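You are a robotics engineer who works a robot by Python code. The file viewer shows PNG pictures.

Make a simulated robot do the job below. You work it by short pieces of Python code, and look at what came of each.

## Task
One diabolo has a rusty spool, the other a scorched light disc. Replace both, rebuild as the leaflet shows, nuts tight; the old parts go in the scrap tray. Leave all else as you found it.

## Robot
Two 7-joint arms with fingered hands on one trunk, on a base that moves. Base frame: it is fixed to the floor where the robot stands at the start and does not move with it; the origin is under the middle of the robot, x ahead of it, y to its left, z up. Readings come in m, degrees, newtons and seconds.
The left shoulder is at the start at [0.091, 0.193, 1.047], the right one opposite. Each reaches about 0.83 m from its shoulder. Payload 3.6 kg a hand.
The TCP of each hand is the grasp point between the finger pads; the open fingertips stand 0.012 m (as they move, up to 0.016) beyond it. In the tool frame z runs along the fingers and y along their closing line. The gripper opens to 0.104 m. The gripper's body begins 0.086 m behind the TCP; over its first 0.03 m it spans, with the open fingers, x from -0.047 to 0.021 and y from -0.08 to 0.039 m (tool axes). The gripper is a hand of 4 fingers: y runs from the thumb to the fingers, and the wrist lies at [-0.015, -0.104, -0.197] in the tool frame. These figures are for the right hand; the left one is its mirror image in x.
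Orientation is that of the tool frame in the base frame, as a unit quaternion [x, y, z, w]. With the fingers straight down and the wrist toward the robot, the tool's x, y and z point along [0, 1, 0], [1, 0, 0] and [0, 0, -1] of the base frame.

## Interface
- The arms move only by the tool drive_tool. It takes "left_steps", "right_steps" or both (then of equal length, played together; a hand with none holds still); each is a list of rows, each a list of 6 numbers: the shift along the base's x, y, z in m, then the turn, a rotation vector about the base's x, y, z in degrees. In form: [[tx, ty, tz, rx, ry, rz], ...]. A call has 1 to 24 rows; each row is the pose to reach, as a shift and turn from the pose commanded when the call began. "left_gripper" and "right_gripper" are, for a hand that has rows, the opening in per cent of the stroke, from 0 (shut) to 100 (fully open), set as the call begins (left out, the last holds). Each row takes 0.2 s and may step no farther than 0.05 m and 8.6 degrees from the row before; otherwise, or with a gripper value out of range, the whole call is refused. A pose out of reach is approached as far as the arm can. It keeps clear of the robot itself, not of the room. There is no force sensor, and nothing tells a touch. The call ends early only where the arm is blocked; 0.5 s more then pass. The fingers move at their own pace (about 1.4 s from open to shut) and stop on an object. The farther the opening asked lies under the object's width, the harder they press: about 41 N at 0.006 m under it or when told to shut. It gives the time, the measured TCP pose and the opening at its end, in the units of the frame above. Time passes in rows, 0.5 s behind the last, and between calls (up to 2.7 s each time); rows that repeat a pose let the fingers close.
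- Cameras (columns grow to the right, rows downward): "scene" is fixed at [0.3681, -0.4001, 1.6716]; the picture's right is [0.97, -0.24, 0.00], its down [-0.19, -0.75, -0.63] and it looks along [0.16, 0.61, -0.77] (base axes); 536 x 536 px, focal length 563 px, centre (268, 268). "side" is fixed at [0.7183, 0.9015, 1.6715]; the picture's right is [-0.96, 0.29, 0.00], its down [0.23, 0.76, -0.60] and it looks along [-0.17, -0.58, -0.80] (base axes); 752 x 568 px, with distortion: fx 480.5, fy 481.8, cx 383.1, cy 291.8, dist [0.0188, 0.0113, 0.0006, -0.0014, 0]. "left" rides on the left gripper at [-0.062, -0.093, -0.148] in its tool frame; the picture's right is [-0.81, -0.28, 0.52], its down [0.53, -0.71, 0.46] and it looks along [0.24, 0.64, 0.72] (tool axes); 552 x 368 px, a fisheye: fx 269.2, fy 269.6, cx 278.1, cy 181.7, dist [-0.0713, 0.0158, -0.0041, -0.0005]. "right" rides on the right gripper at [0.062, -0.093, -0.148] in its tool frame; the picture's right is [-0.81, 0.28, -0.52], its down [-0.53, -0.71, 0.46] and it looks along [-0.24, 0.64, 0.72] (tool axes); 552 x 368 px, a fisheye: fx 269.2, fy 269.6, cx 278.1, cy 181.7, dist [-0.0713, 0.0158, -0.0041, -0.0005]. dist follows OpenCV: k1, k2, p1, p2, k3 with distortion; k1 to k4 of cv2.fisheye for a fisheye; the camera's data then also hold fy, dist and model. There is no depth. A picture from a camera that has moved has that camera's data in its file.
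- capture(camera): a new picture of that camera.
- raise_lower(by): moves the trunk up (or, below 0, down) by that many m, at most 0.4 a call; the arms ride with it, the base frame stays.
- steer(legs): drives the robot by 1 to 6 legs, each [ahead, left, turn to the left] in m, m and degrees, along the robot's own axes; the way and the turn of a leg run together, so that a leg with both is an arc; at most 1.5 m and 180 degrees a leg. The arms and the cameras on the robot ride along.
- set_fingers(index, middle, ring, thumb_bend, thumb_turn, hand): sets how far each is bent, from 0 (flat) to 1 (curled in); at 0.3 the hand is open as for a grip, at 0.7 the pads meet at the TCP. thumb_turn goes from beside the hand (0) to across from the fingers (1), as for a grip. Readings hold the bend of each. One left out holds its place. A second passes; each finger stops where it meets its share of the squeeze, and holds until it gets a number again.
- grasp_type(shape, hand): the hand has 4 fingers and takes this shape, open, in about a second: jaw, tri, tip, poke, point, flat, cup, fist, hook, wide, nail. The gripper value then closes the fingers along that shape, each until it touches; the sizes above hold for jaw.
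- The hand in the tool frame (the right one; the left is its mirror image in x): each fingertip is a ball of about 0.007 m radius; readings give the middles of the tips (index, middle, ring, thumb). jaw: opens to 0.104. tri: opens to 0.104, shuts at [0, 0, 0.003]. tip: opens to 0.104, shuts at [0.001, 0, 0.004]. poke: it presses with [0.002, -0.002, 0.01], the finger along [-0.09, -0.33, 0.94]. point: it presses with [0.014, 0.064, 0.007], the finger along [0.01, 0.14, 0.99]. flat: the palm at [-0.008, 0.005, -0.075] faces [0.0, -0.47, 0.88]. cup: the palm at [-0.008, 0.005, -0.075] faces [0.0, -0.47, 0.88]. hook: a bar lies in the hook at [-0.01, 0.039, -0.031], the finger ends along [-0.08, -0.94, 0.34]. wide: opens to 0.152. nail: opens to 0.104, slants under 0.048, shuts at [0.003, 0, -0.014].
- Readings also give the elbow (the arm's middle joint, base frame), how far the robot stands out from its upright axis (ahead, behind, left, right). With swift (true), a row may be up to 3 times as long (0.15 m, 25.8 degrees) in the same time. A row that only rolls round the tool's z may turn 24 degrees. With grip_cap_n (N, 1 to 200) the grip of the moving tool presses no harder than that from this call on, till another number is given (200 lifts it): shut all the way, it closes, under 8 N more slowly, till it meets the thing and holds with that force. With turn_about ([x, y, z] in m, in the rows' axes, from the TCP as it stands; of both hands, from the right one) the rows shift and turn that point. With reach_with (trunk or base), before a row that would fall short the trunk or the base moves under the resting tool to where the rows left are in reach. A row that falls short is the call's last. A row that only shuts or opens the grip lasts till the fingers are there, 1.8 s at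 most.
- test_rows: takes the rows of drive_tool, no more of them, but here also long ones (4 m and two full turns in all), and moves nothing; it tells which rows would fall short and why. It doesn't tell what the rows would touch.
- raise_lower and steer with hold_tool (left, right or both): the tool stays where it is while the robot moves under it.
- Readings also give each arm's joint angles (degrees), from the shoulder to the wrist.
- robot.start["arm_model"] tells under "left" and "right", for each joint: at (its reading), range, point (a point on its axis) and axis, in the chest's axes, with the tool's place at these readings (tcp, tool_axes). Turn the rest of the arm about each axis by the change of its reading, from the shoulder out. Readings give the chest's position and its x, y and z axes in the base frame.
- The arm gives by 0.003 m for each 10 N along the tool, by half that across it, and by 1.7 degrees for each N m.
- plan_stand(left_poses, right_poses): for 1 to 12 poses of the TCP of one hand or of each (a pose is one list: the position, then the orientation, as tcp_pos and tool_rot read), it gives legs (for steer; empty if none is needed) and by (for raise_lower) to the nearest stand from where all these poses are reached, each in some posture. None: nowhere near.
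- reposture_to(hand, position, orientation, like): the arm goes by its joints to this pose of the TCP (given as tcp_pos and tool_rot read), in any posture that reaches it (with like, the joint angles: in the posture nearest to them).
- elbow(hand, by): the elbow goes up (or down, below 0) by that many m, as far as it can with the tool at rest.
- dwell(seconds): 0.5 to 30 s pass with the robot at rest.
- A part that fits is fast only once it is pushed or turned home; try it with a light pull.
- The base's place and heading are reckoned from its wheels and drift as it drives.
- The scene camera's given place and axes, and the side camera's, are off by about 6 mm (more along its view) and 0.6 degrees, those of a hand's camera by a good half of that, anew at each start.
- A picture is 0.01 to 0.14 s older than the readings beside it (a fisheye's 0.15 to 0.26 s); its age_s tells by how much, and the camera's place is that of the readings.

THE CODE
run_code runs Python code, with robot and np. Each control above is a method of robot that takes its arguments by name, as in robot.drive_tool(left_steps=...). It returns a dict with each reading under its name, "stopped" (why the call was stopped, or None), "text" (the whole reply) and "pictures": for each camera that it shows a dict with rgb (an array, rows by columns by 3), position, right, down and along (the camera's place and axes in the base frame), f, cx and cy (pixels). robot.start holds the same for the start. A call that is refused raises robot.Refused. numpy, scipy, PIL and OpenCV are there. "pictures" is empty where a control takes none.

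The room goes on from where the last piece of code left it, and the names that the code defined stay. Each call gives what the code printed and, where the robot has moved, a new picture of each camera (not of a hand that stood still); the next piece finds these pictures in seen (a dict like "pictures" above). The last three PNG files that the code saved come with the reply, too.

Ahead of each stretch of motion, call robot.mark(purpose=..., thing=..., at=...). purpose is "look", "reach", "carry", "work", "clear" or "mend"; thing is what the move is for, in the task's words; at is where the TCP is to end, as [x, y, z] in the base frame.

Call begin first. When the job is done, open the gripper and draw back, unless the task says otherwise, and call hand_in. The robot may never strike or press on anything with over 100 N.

Request:
begin()

```text
The code runs in /workdir/runs/start0.
t: 0.0
left_tcp_pos: [0.3564, 0.3294, 1.1467]
left_tool_rot: [0.707, 0.707, -0.001, -0.001]
left_gripper_width: 0.1037
left_shape: jaw
left_bend: [0.3, 0.3, 0.3, 0.3, 0.97]
left_fingertips: [[-0.006, 0.0582, 0.0029], [0.0108, 0.0589, 0.0037], [0.0277, 0.0603, 0.0008], [-0.0003, -0.059, 0.0016]]
left_joint angles: [49.3, 106.2, 41.1, 115.2, 110.9, -98.5, 35.5]
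left_elbow: [0.089, 0.4875, 1.153]
right_tcp_pos: [0.417, -0.0484, 1.1226]
right_tool_rot: [0.707, 0.707, 0.0, 0.001]
right_gripper_width: 0.1035
right_shape: jaw
right_bend: [0.3, 0.3, 0.3, 0.3, 0.97]
right_fingertips: [[0.0058, 0.0578, 0.003], [-0.0113, 0.0592, 0.0038], [-0.0273, 0.0589, 0.0], [0.0001, -0.0594, 0.0018]]
right_joint angles: [152.0, 28.7, -61.4, 114.4, 91.1, -115.2, 83.7]
right_elbow: [0.3424, -0.3189, 1.1905]
trunk travel left (down, up): [-0.275, 0.261]
robot x, y, heading: [-0.004, 0.0009, 0.0]
stands out: [0.493, 0.288, 0.56, 0.391]
chest position: [0.0742, 0.0004, 1.0586]
chest axes: [[0.8142, 0.0, -0.5806], [0.0, 1.0, 0.0], [0.5806, 0.0, 0.8142]]
at 0 s; pictures: scene, right, left, side
```

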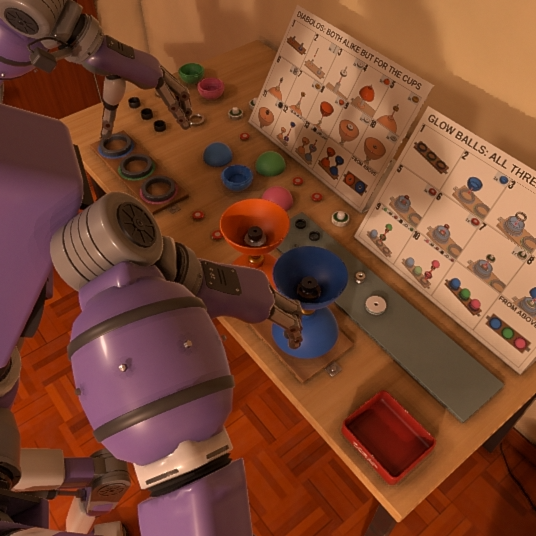

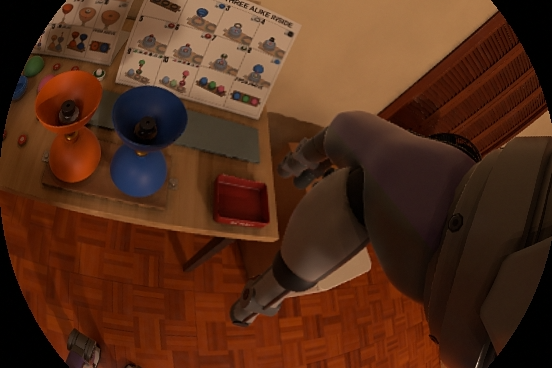

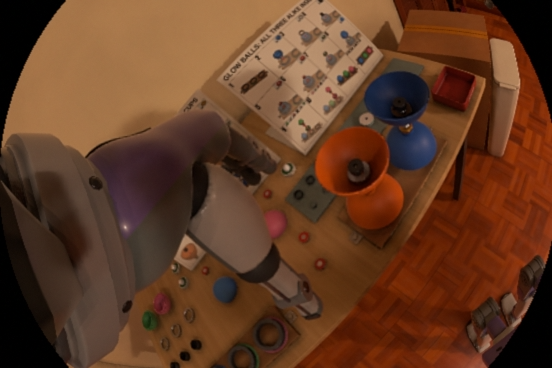

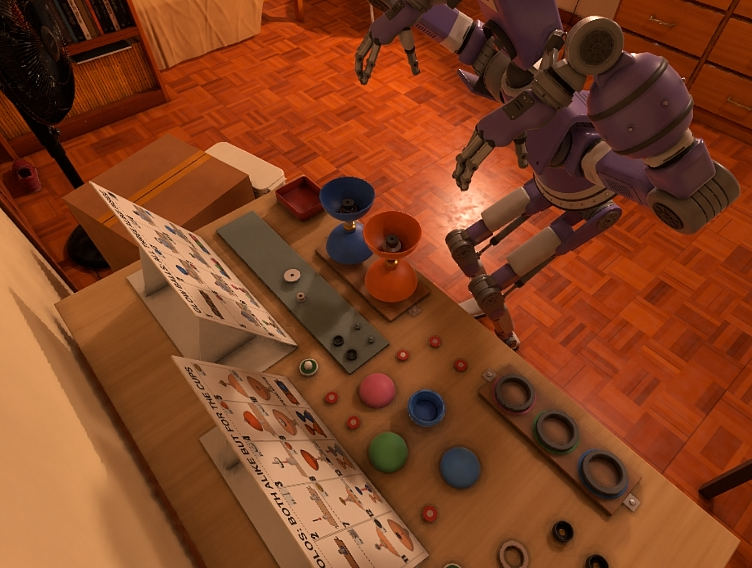

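```python
import numpy as np, cv2
from PIL import Image
print(robot.start.keys())
P=robot.start['pictures']
for k,v in P.items():
    print(k,{a:(b if a!='rgb' else b.shape) for a,b in v.items()})
def crop(p,box,s,name,gam=1.0):
    im=p['rgb'] if isinstance(p,dict) else p
    x0,y0,x1,y1=box
    c=im[y0:y1,x0:x1]
    c=cv2.resize(c,None,fx=s,fy=s,interpolation=cv2.INTER_CUBIC)
    if gam!=1.0: c=(255*(c/255.)**gam).astype(np.uint8)
    Image.fromarray(c).save(name)
crop(P['scene'],(240,0,440,215),5,'a.png')
crop(P['scene'],(180,170,420,400),5,'b.png')
crop(P['side'],(240,160,480,390),5,'c.png')
print(robot.start['arm_model'])
```

```text
dict_keys(['stopped', 'text', 't', 'left_tcp_pos', 'left_tool_rot', 'left_gripper_width', 'left_shape', 'left_bend', 'left_fingertips', 'left_joint angles', 'left_elbow', 'right_tcp_pos', 'right_tool_rot', 'right_gripper_width', 'right_shape', 'right_bend', 'right_fingertips', 'right_joint angles', 'right_elbow', 'trunk travel left (down, up)', 'robot x, y, heading', 'stands out', 'chest position', 'chest axes', 'pictures', 'arm_model'])
scene {'position': array([ 0.3681, -0.4001,  1.6716]), 'right': array([ 0.9696, -0.2447,  0.    ]), 'down': array([-0.1893, -0.75  , -0.6338]), 'along': array([ 0.1551,  0.6146, -0.7735]), 'f': 562.9, 'cx': 268.0, 'cy': 268.0, 'age_s': 0.045, 'rgb': (536, 536, 3)}
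right {'position': array([0.3248, 0.0128, 1.27  ]), 'right': array([ 0.2741, -0.8093,  0.5195]), 'down': array([-0.7136, -0.5332, -0.4543]), 'along': array([ 0.6446, -0.2462, -0.7237]), 'f': 269.2, 'cx': 278.1, 'cy': 181.7, 'fy': 269.6, 'dist': array([-0.0713,  0.0158, -0.0041, -0.0005]), 'model': 'fisheye', 'age_s': 0.238, 'rgb': (368, 552, 3)}
left {'position': array([0.2625, 0.2664, 1.2955]), 'right': array([-0.2742, -0.8117, -0.5158]), 'down': array([-0.7143,  0.531 , -0.4559]), 'along': array([ 0.6439,  0.2435, -0.7253]), 'f': 269.2, 'cx': 278.1, 'cy': 181.7, 'fy': 269.6, 'dist': array([-0.0713,  0.0158, -0.0041, -0.0005]), 'model': 'fisheye', 'age_s': 0.189, 'rgb': (368, 552, 3)}
side {'position': array([0.7183, 0.9015, 1.6715]), 'right': array([-0.9573,  0.2891,  0.    ]), 'down': array([ 0.2308,  0.7643, -0.6022]), 'along': array([-0.1741, -0.5765, -0.7984]), 'f': 480.5, 'cx': 383.1, 'cy': 291.8, 'fy': 481.8, 'dist': array([ 0.0188,  0.0113,  0.0006, -0.0014,  0.    ]), 'model': 'radial', 'age_s': 0.059, 'rgb': (568, 752, 3)}
{'left': {'at': [49.31, 106.16, 41.14, 115.22, 110.89, -98.52, 35.54], 'range': [[-66.0, 170.0], [-23.0, 147.0], [-147.0, 147.0], [2.0, 144.0], [-164.0, 164.0], [-115.0, 115.0], [-172.0, 172.0]], 'point': [[0.02, 0.1246, 0.0], [0.02, 0.1926, 0.0], [0.0002, 0.2825, 0.017], [-0.0455, 0.4869, 0.0853], [-0.0416, 0.457, 0.1771], [-0.0219, 0.3444, 0.3361], [0.0305, 0.3444, 0.3196]], 'axis': [[0.0, -1.0, 0.0], [0.6519, 0.0, 0.7583], [0.2111, -0.9605, -0.1815], [0.9774, 0.2096, 0.0272], [-0.1007, 0.5749, -0.812], [-0.1749, -0.8137, -0.5544], [-0.9537, 0.0, 0.3008]], 'slides': [False, False, False, False, False, False, False], 'tcp': [0.1776, 0.3294, 0.2362], 'tool_axes': [[0.0001, 1.0, 0.0001], [0.8142, -0.0001, 0.5806], [0.5806, 0.0, -0.8142]]}, 'right':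 {'at': [152.05, 28.7, -61.42, 114.36, 91.14, -115.17, 83.67], 'range': [[-66.0, 170.0], [-23.0, 147.0], [-147.0, 147.0], [2.0, 144.0], [-164.0, 164.0], [-115.0, 115.0], [-172.0, 172.0]], 'point': [[0.02, -0.1246, 0.0], [0.02, -0.1926, 0.0], [0.0585, -0.2376, 0.0725], [0.1417, -0.32, 0.2592], [0.1154, -0.2405, 0.3075], [0.0421, -0.0643, 0.3514], [0.0945, -0.0644, 0.3348]], 'axis': [[0.0, -1.0, 0.0], [0.8833, 0.0, -0.4687], [0.4112, -0.4802, 0.7748], [-0.8834, -0.4197, 0.2087], [-0.3746, 0.8998, 0.2239], [0.2992, -0.1113, 0.9477], [0.9536, -0.0007, -0.3012]], 'slides': [False, False, False, False, False, False, False], 'tcp': [0.2416, -0.0494, 0.2514], 'tool_axes': [[0.0009, 1.0, 0.0007], [0.8144, -0.0012, 0.5803], [0.5803, 0.0, -0.8144]]}}
at 0 s; pictures: a.png, b.png, c.png
```

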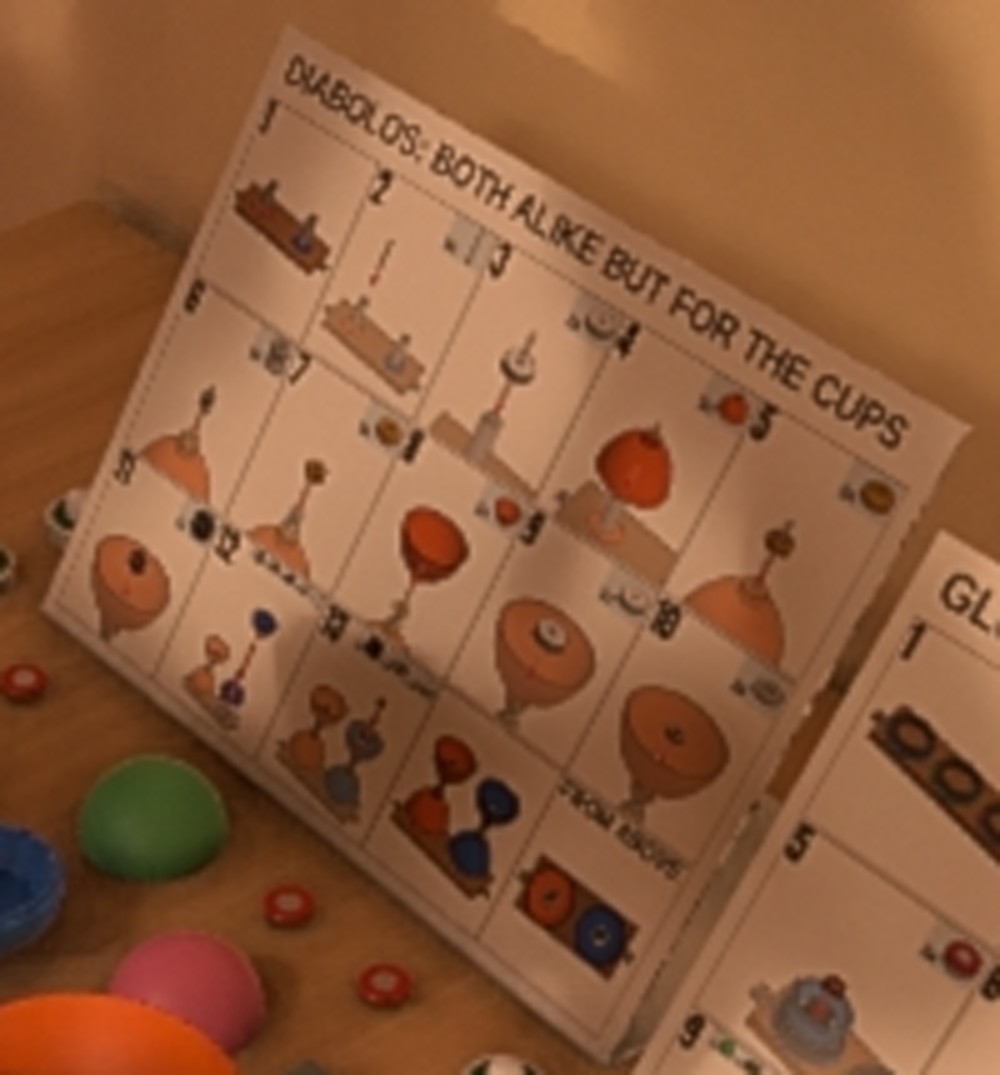

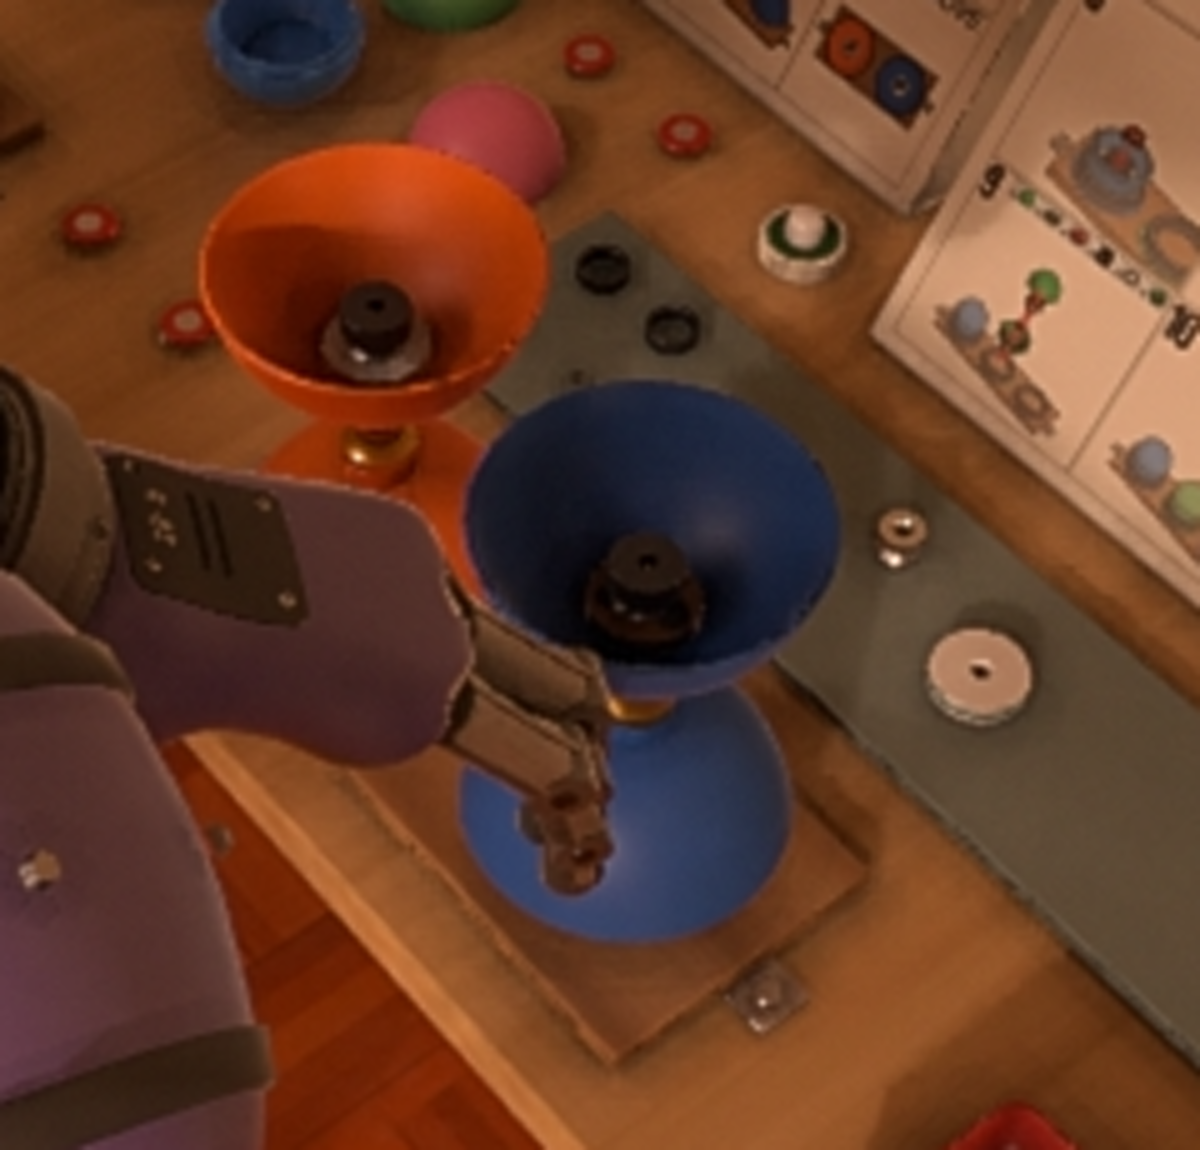

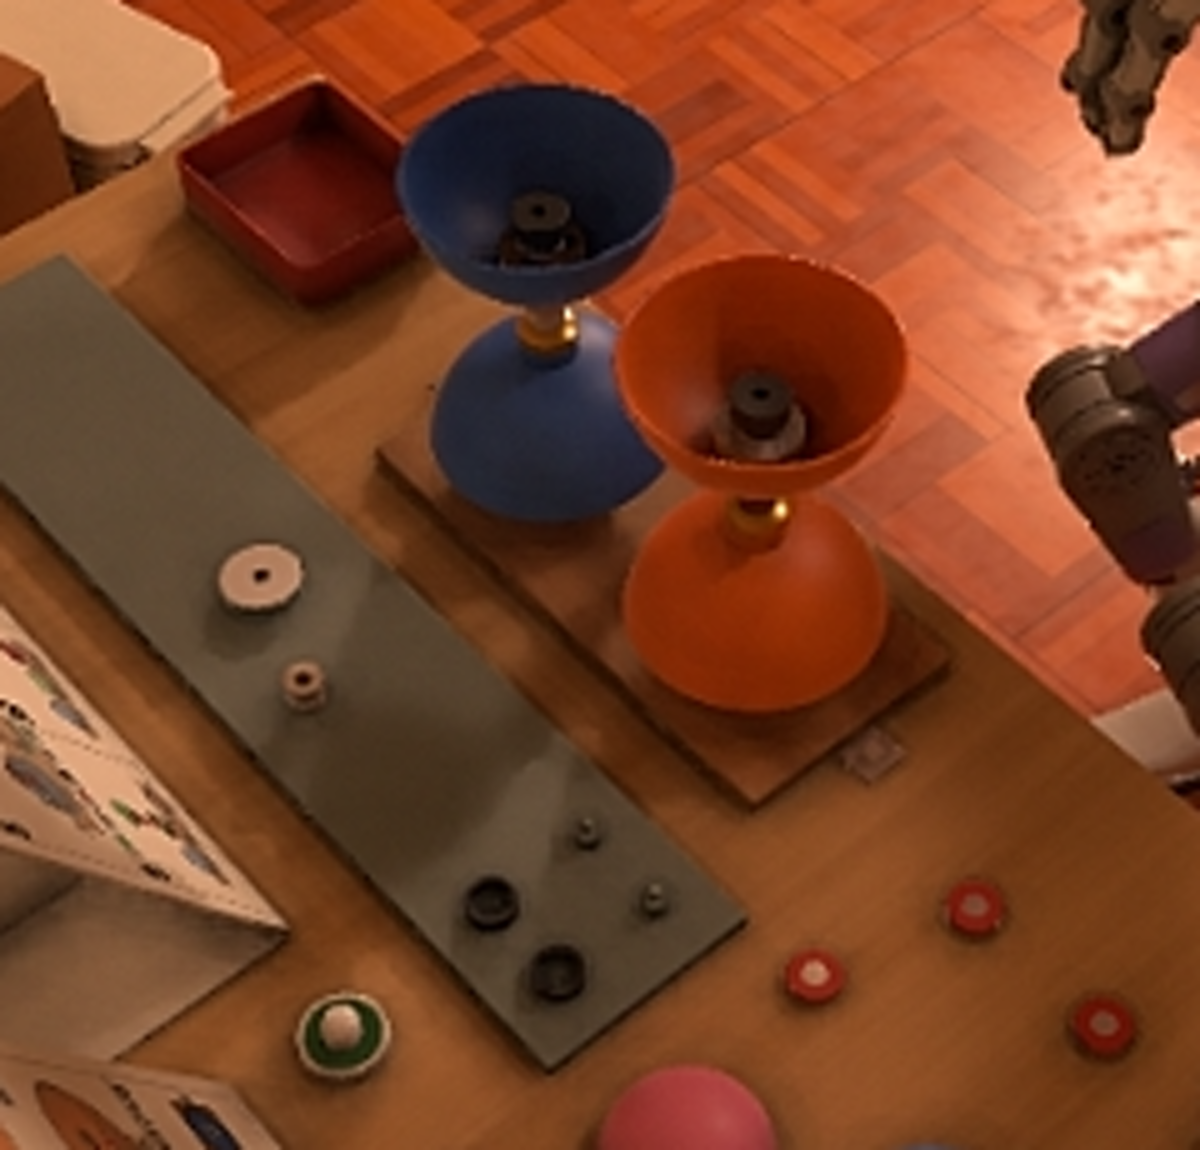

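```python
def getp(r,cam):
    return r['pictures'][cam]
def avg(cam,n=8):
    ims=[]
    for i in range(n):
        r=robot.capture(camera=cam)
        p=r['pictures'][cam]; ims.append(p['rgb'].astype(np.float32))
    p=dict(p); p['rgb']=np.clip(np.mean(ims,0)+.5,0,255).astype(np.uint8); p['f32']=np.mean(ims,0)
    return p
S0={c:avg(c,8) for c in ['scene','side','left','right']}
def rect(p,pts,w,h,name,gain=1.3):
    H=cv2.getPerspectiveTransform(np.float32(pts),np.float32([[0,0],[w,0],[w,h],[0,h]]))
    im=cv2.warpPerspective(p['f32'] if 'f32' in p else p['rgb'].astype(np.float32),H,(w,h),flags=cv2.INTER_LANCZOS4)
    wb=np.percentile(im.reshape(-1,3),90,axis=0)
    im=np.clip(im/wb*235,0,255).astype(np.uint8)
    Image.fromarray(im).save(name); return im
rect(S0['scene'],[[297.5,5],[434,85.5],[362,213],[248,121.5]],1500,1100,'a.png')
crop(S0['side'],(160,345,440,568),5,'b.png')
crop(S0['right'],(0,0,280,240),5,'c.png',0.7)
```

```text
at 0 s; pictures: a.png, b.png, c.png
```

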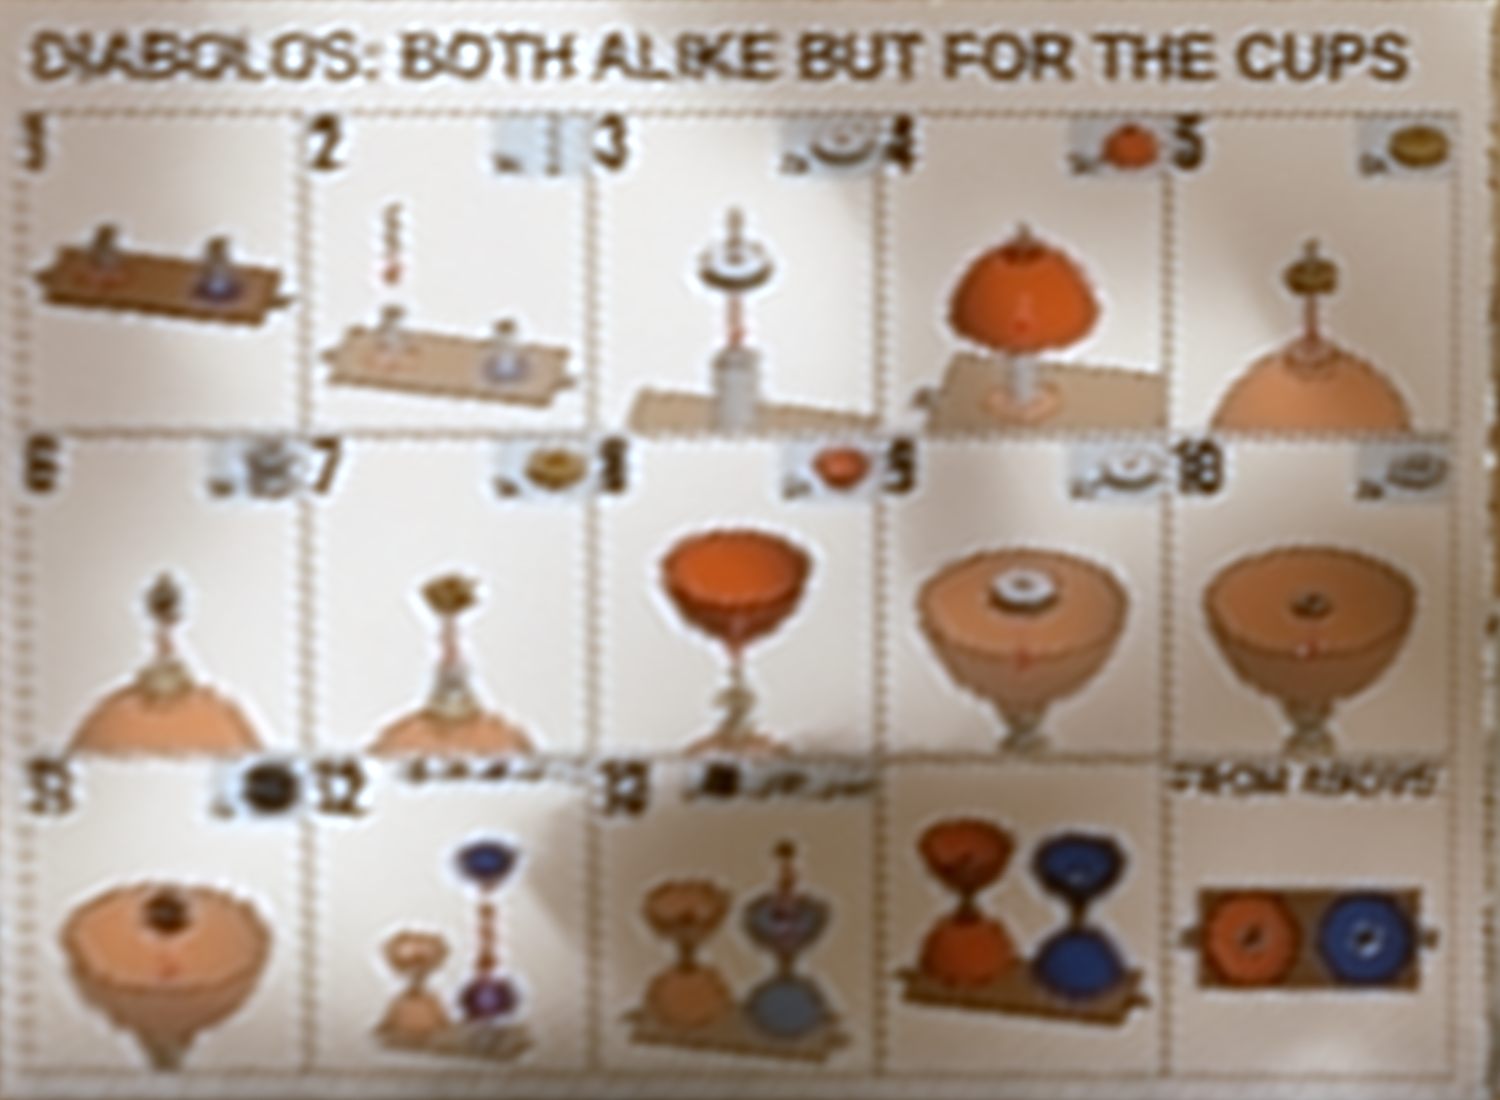

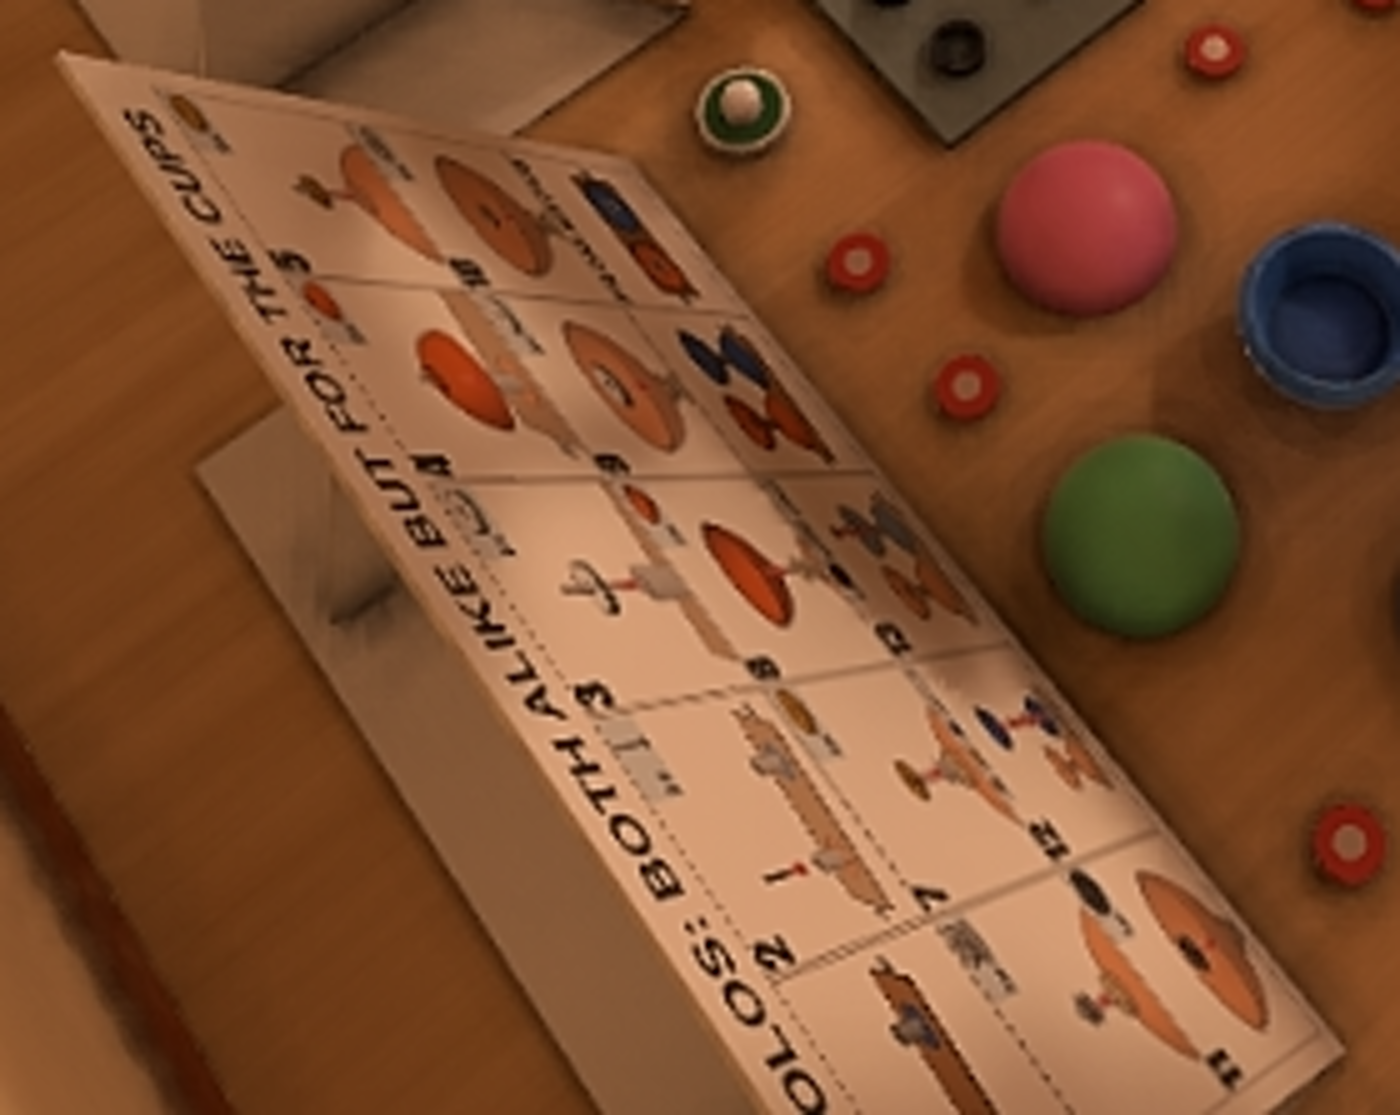

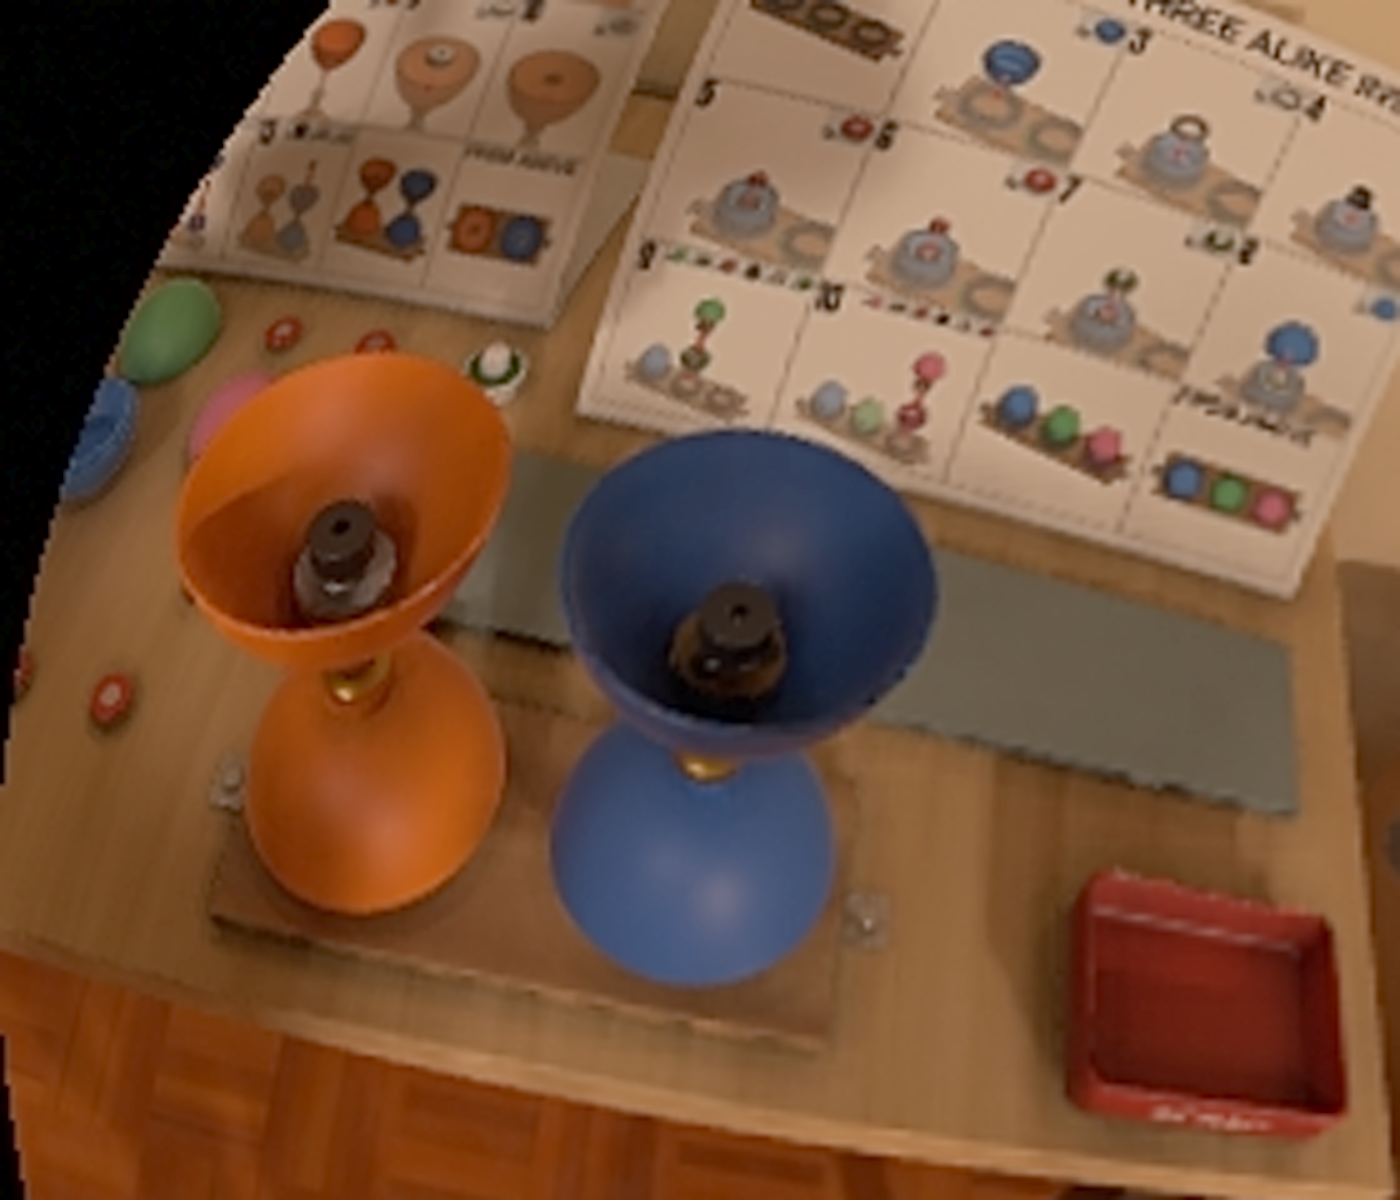

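```python
from scipy.spatial.transform import Rotation as Rot
from scipy.optimize import least_squares
def Kof(p):
    return np.array([[p['f'],0,p['cx']],[0,p.get('fy',p['f']),p['cy']],[0,0,1.]])
def Rof(p): return np.array([p['right'],p['down'],p['along']],float)
def proj(p,X):
    X=np.atleast_2d(np.array(X,float)); c=(X-p['position'])@Rof(p).T
    m=p.get('model')
    K=Kof(p)
    if m=='fisheye':
        r=np.hypot(c[:,0],c[:,1]); th=np.arctan2(r,c[:,2]); k=p['dist']
        td=th*(1+k[0]*th**2+k[1]*th**4+k[2]*th**6+k[3]*th**8)
        u=c[:,:2]/np.maximum(r,1e-9)[:,None]*td[:,None]
        return u*[K[0,0],K[1,1]]+K[:2,2]
    d=np.array(p['dist'],float) if m else np.zeros(5)
    return cv2.projectPoints(c,np.zeros(3),np.zeros(3),K,d)[0].reshape(-1,2)
def ray(p,uv):
    K=Kof(p); m=p.get('model'); uv=np.array(uv,float)
    if m=='fisheye':
        u=(uv-K[:2,2])/[K[0,0],K[1,1]]; td=np.linalg.norm(u); th=td; k=p['dist']
        for i in range(30): th=td/(1+k[0]*th**2+k[1]*th**4+k[2]*th**6+k[3]*th**8)
        c=np.r_[u/max(td,1e-9)*np.sin(th),np.cos(th)]
    else:
        d=np.array(p['dist'],float) if m else np.zeros(5)
        c=np.r_[cv2.undistortPoints(uv.reshape(1,1,2),K,d).ravel(),1]
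    v=Rof(p).T@c; return v/np.linalg.norm(v)
def onz(p,uv,z):
    d=ray(p,uv); return p['position']+d*(z-p['position'][2])/d[2]
def tri(obs):
    A=np.zeros((3,3));b=np.zeros(3)
    for p,uv in obs:
        d=ray(p,uv);M=np.eye(3)-np.outer(d,d);A+=M;b+=M@p['position']
    X=np.linalg.solve(A,b)
    return X,[np.round(proj(p,X)[0]-uv,1) for p,uv in obs]
np.set_printoptions(precision=4,suppress=True,linewidth=160)
def zoom(p,box,s,name,gam=0.7,step=10,pts=None):
    im=p['f32'] if 'f32' in p else p['rgb'].astype(np.float32)
    x0,y0,x1,y1=box
    c=cv2.resize(im[y0:y1,x0:x1],None,fx=s,fy=s,interpolation=cv2.INTER_CUBIC)
    c=np.ascontiguousarray((255*np.clip(c/255.,0,1)**gam).astype(np.uint8))
    T=lambda u,v:(int(round((u-x0+.5)*s-.5)),int(round((v-y0+.5)*s-.5)))
    if step:
        for u in range((x0//step+1)*step,x1,step):
            a=T(u,y0)[0]; cv2.line(c,(a,0),(a,8),(255,255,0),1); cv2.putText(c,str(u),(a-12,20),0,0.4,(255,255,0),1)
        for v in range((y0//step+1)*step,y1,step):
            a=T(x0,v)[1]; cv2.line(c,(0,a),(8,a),(255,255,0),1); cv2.putText(c,str(v),(10,a+4),0,0.4,(255,255,0),1)
    if pts is not None:
        for q in pts: cv2.circle(c,T(*q),1,(0,255,0),-1)
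    if name: Image.fromarray(c).save(name)
    return c
zoom(S0['left'],(270,50,490,280),6,'a.png')
zoom(S0['scene'],(215,190,395,330),8,'b.png')
zoom(S0['side'],(275,170,430,375),7,'c.png')
```

```text
at 0 s; pictures: a.png, b.png, c.png
```

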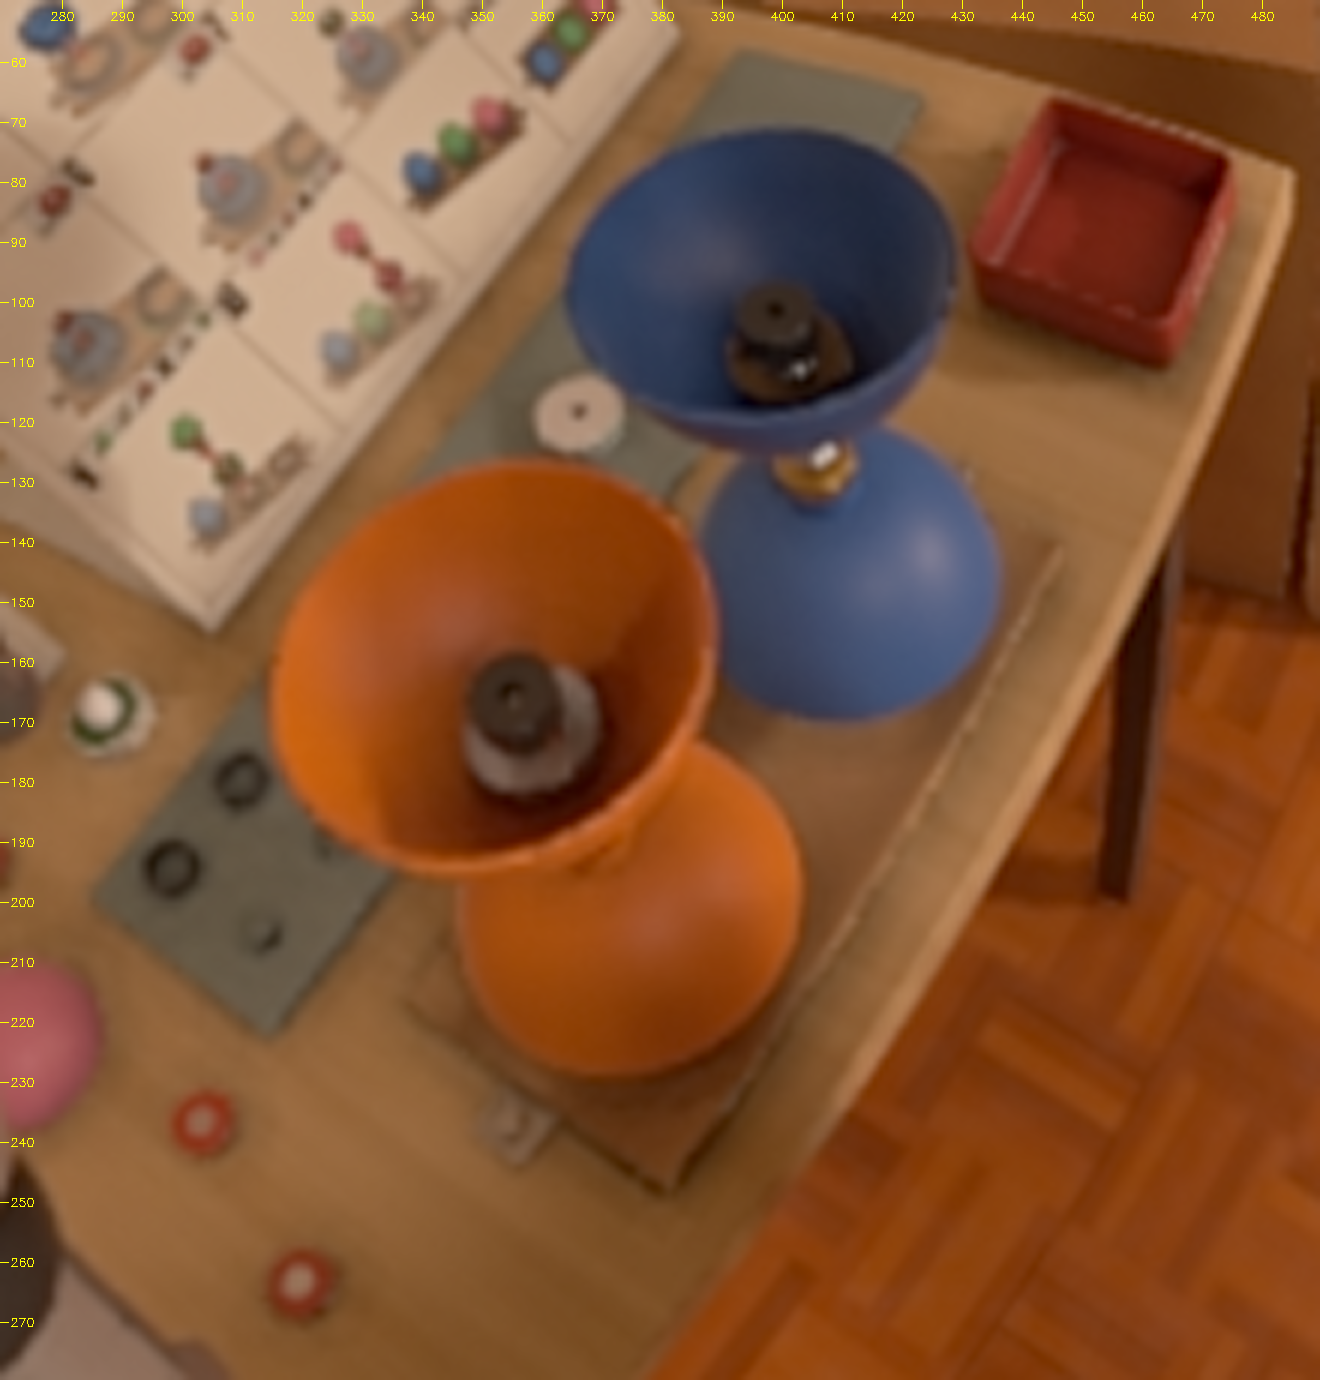

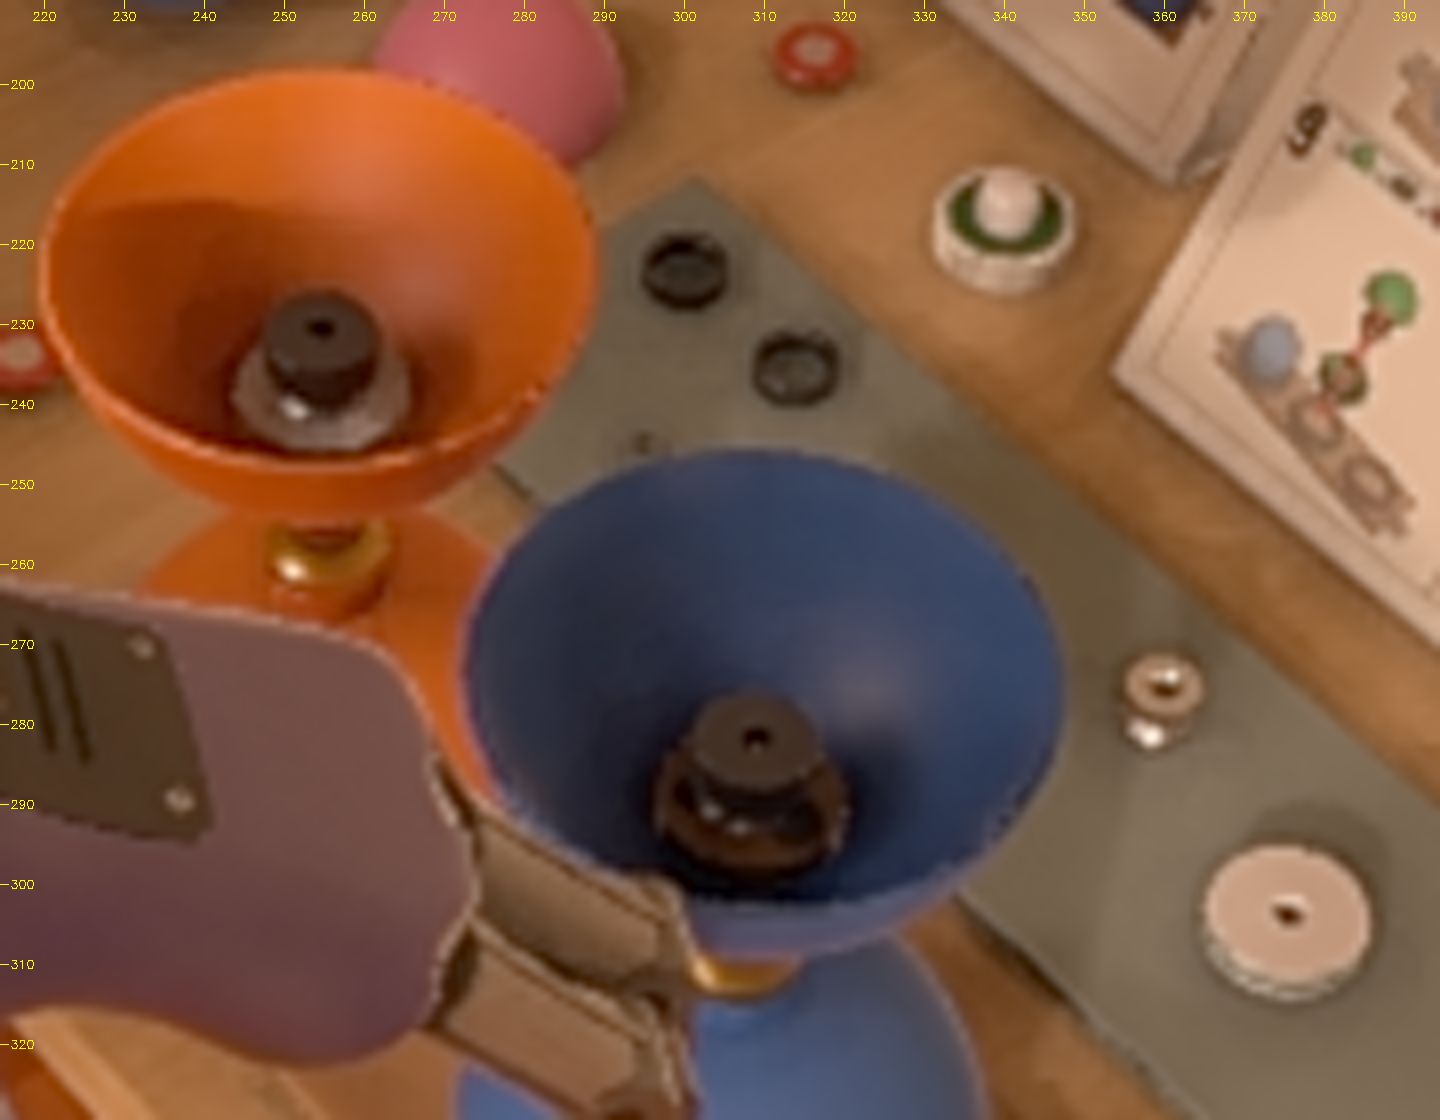

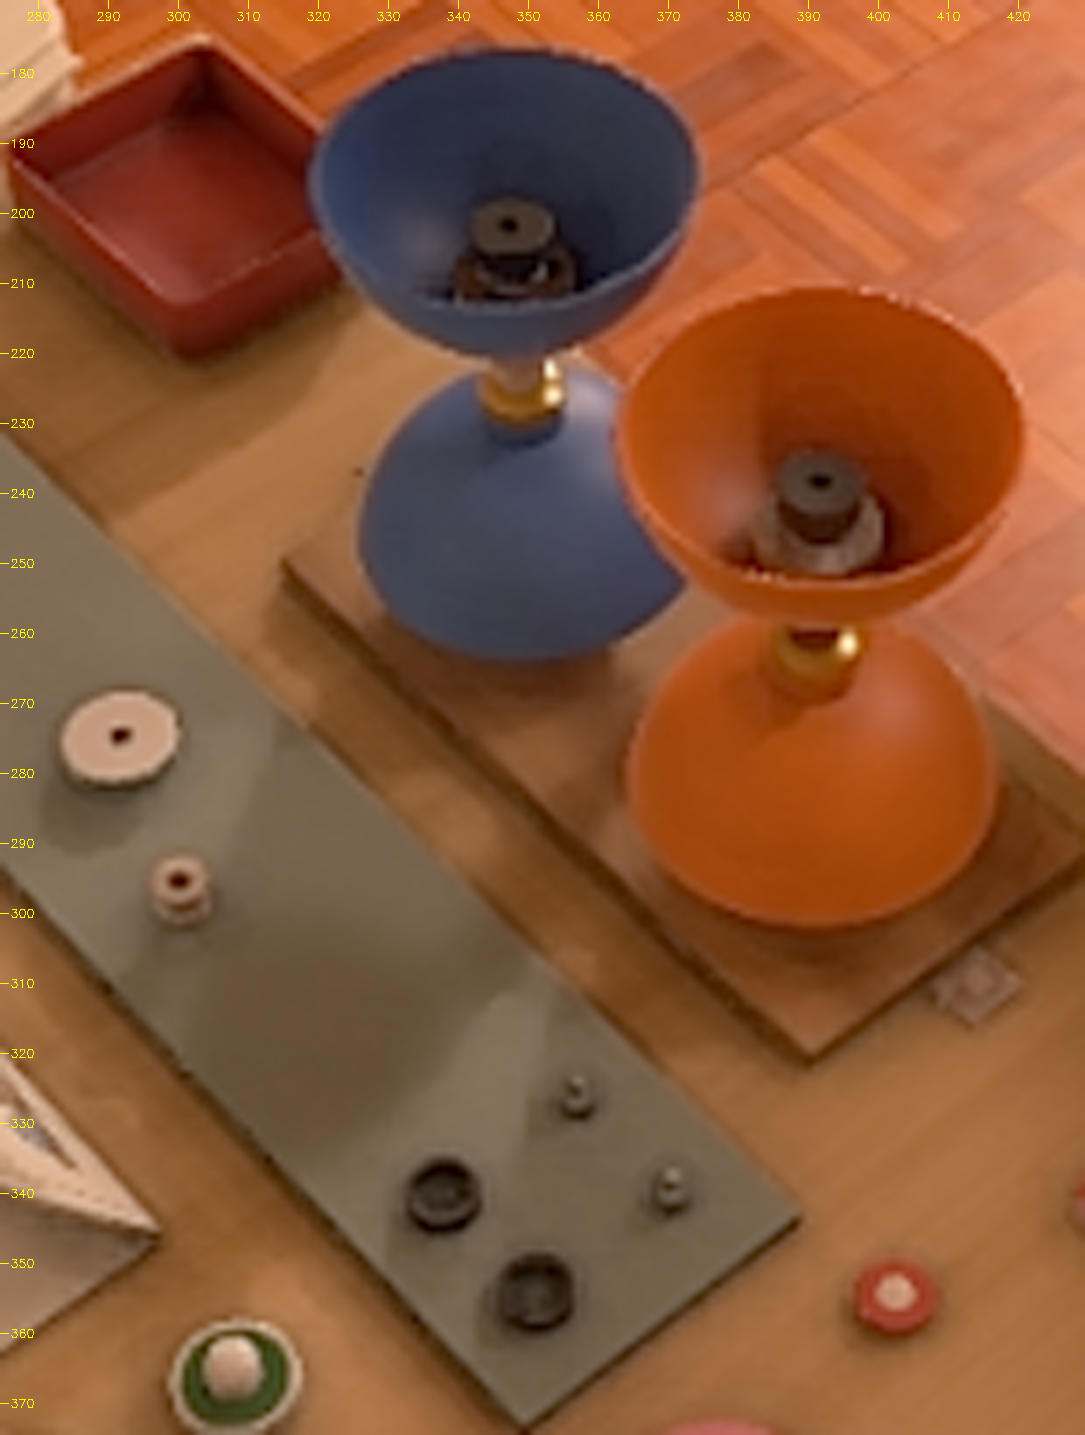

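```python
zoom(S0['right'],(0,50,150,210),9,'a.png')
zoom(S0['right'],(130,70,290,250),8,'b.png')
zoom(S0['scene'],(260,310,520,530),5,'c.png')
```

```text
at 0 s; pictures: a.png, b.png, c.png
```

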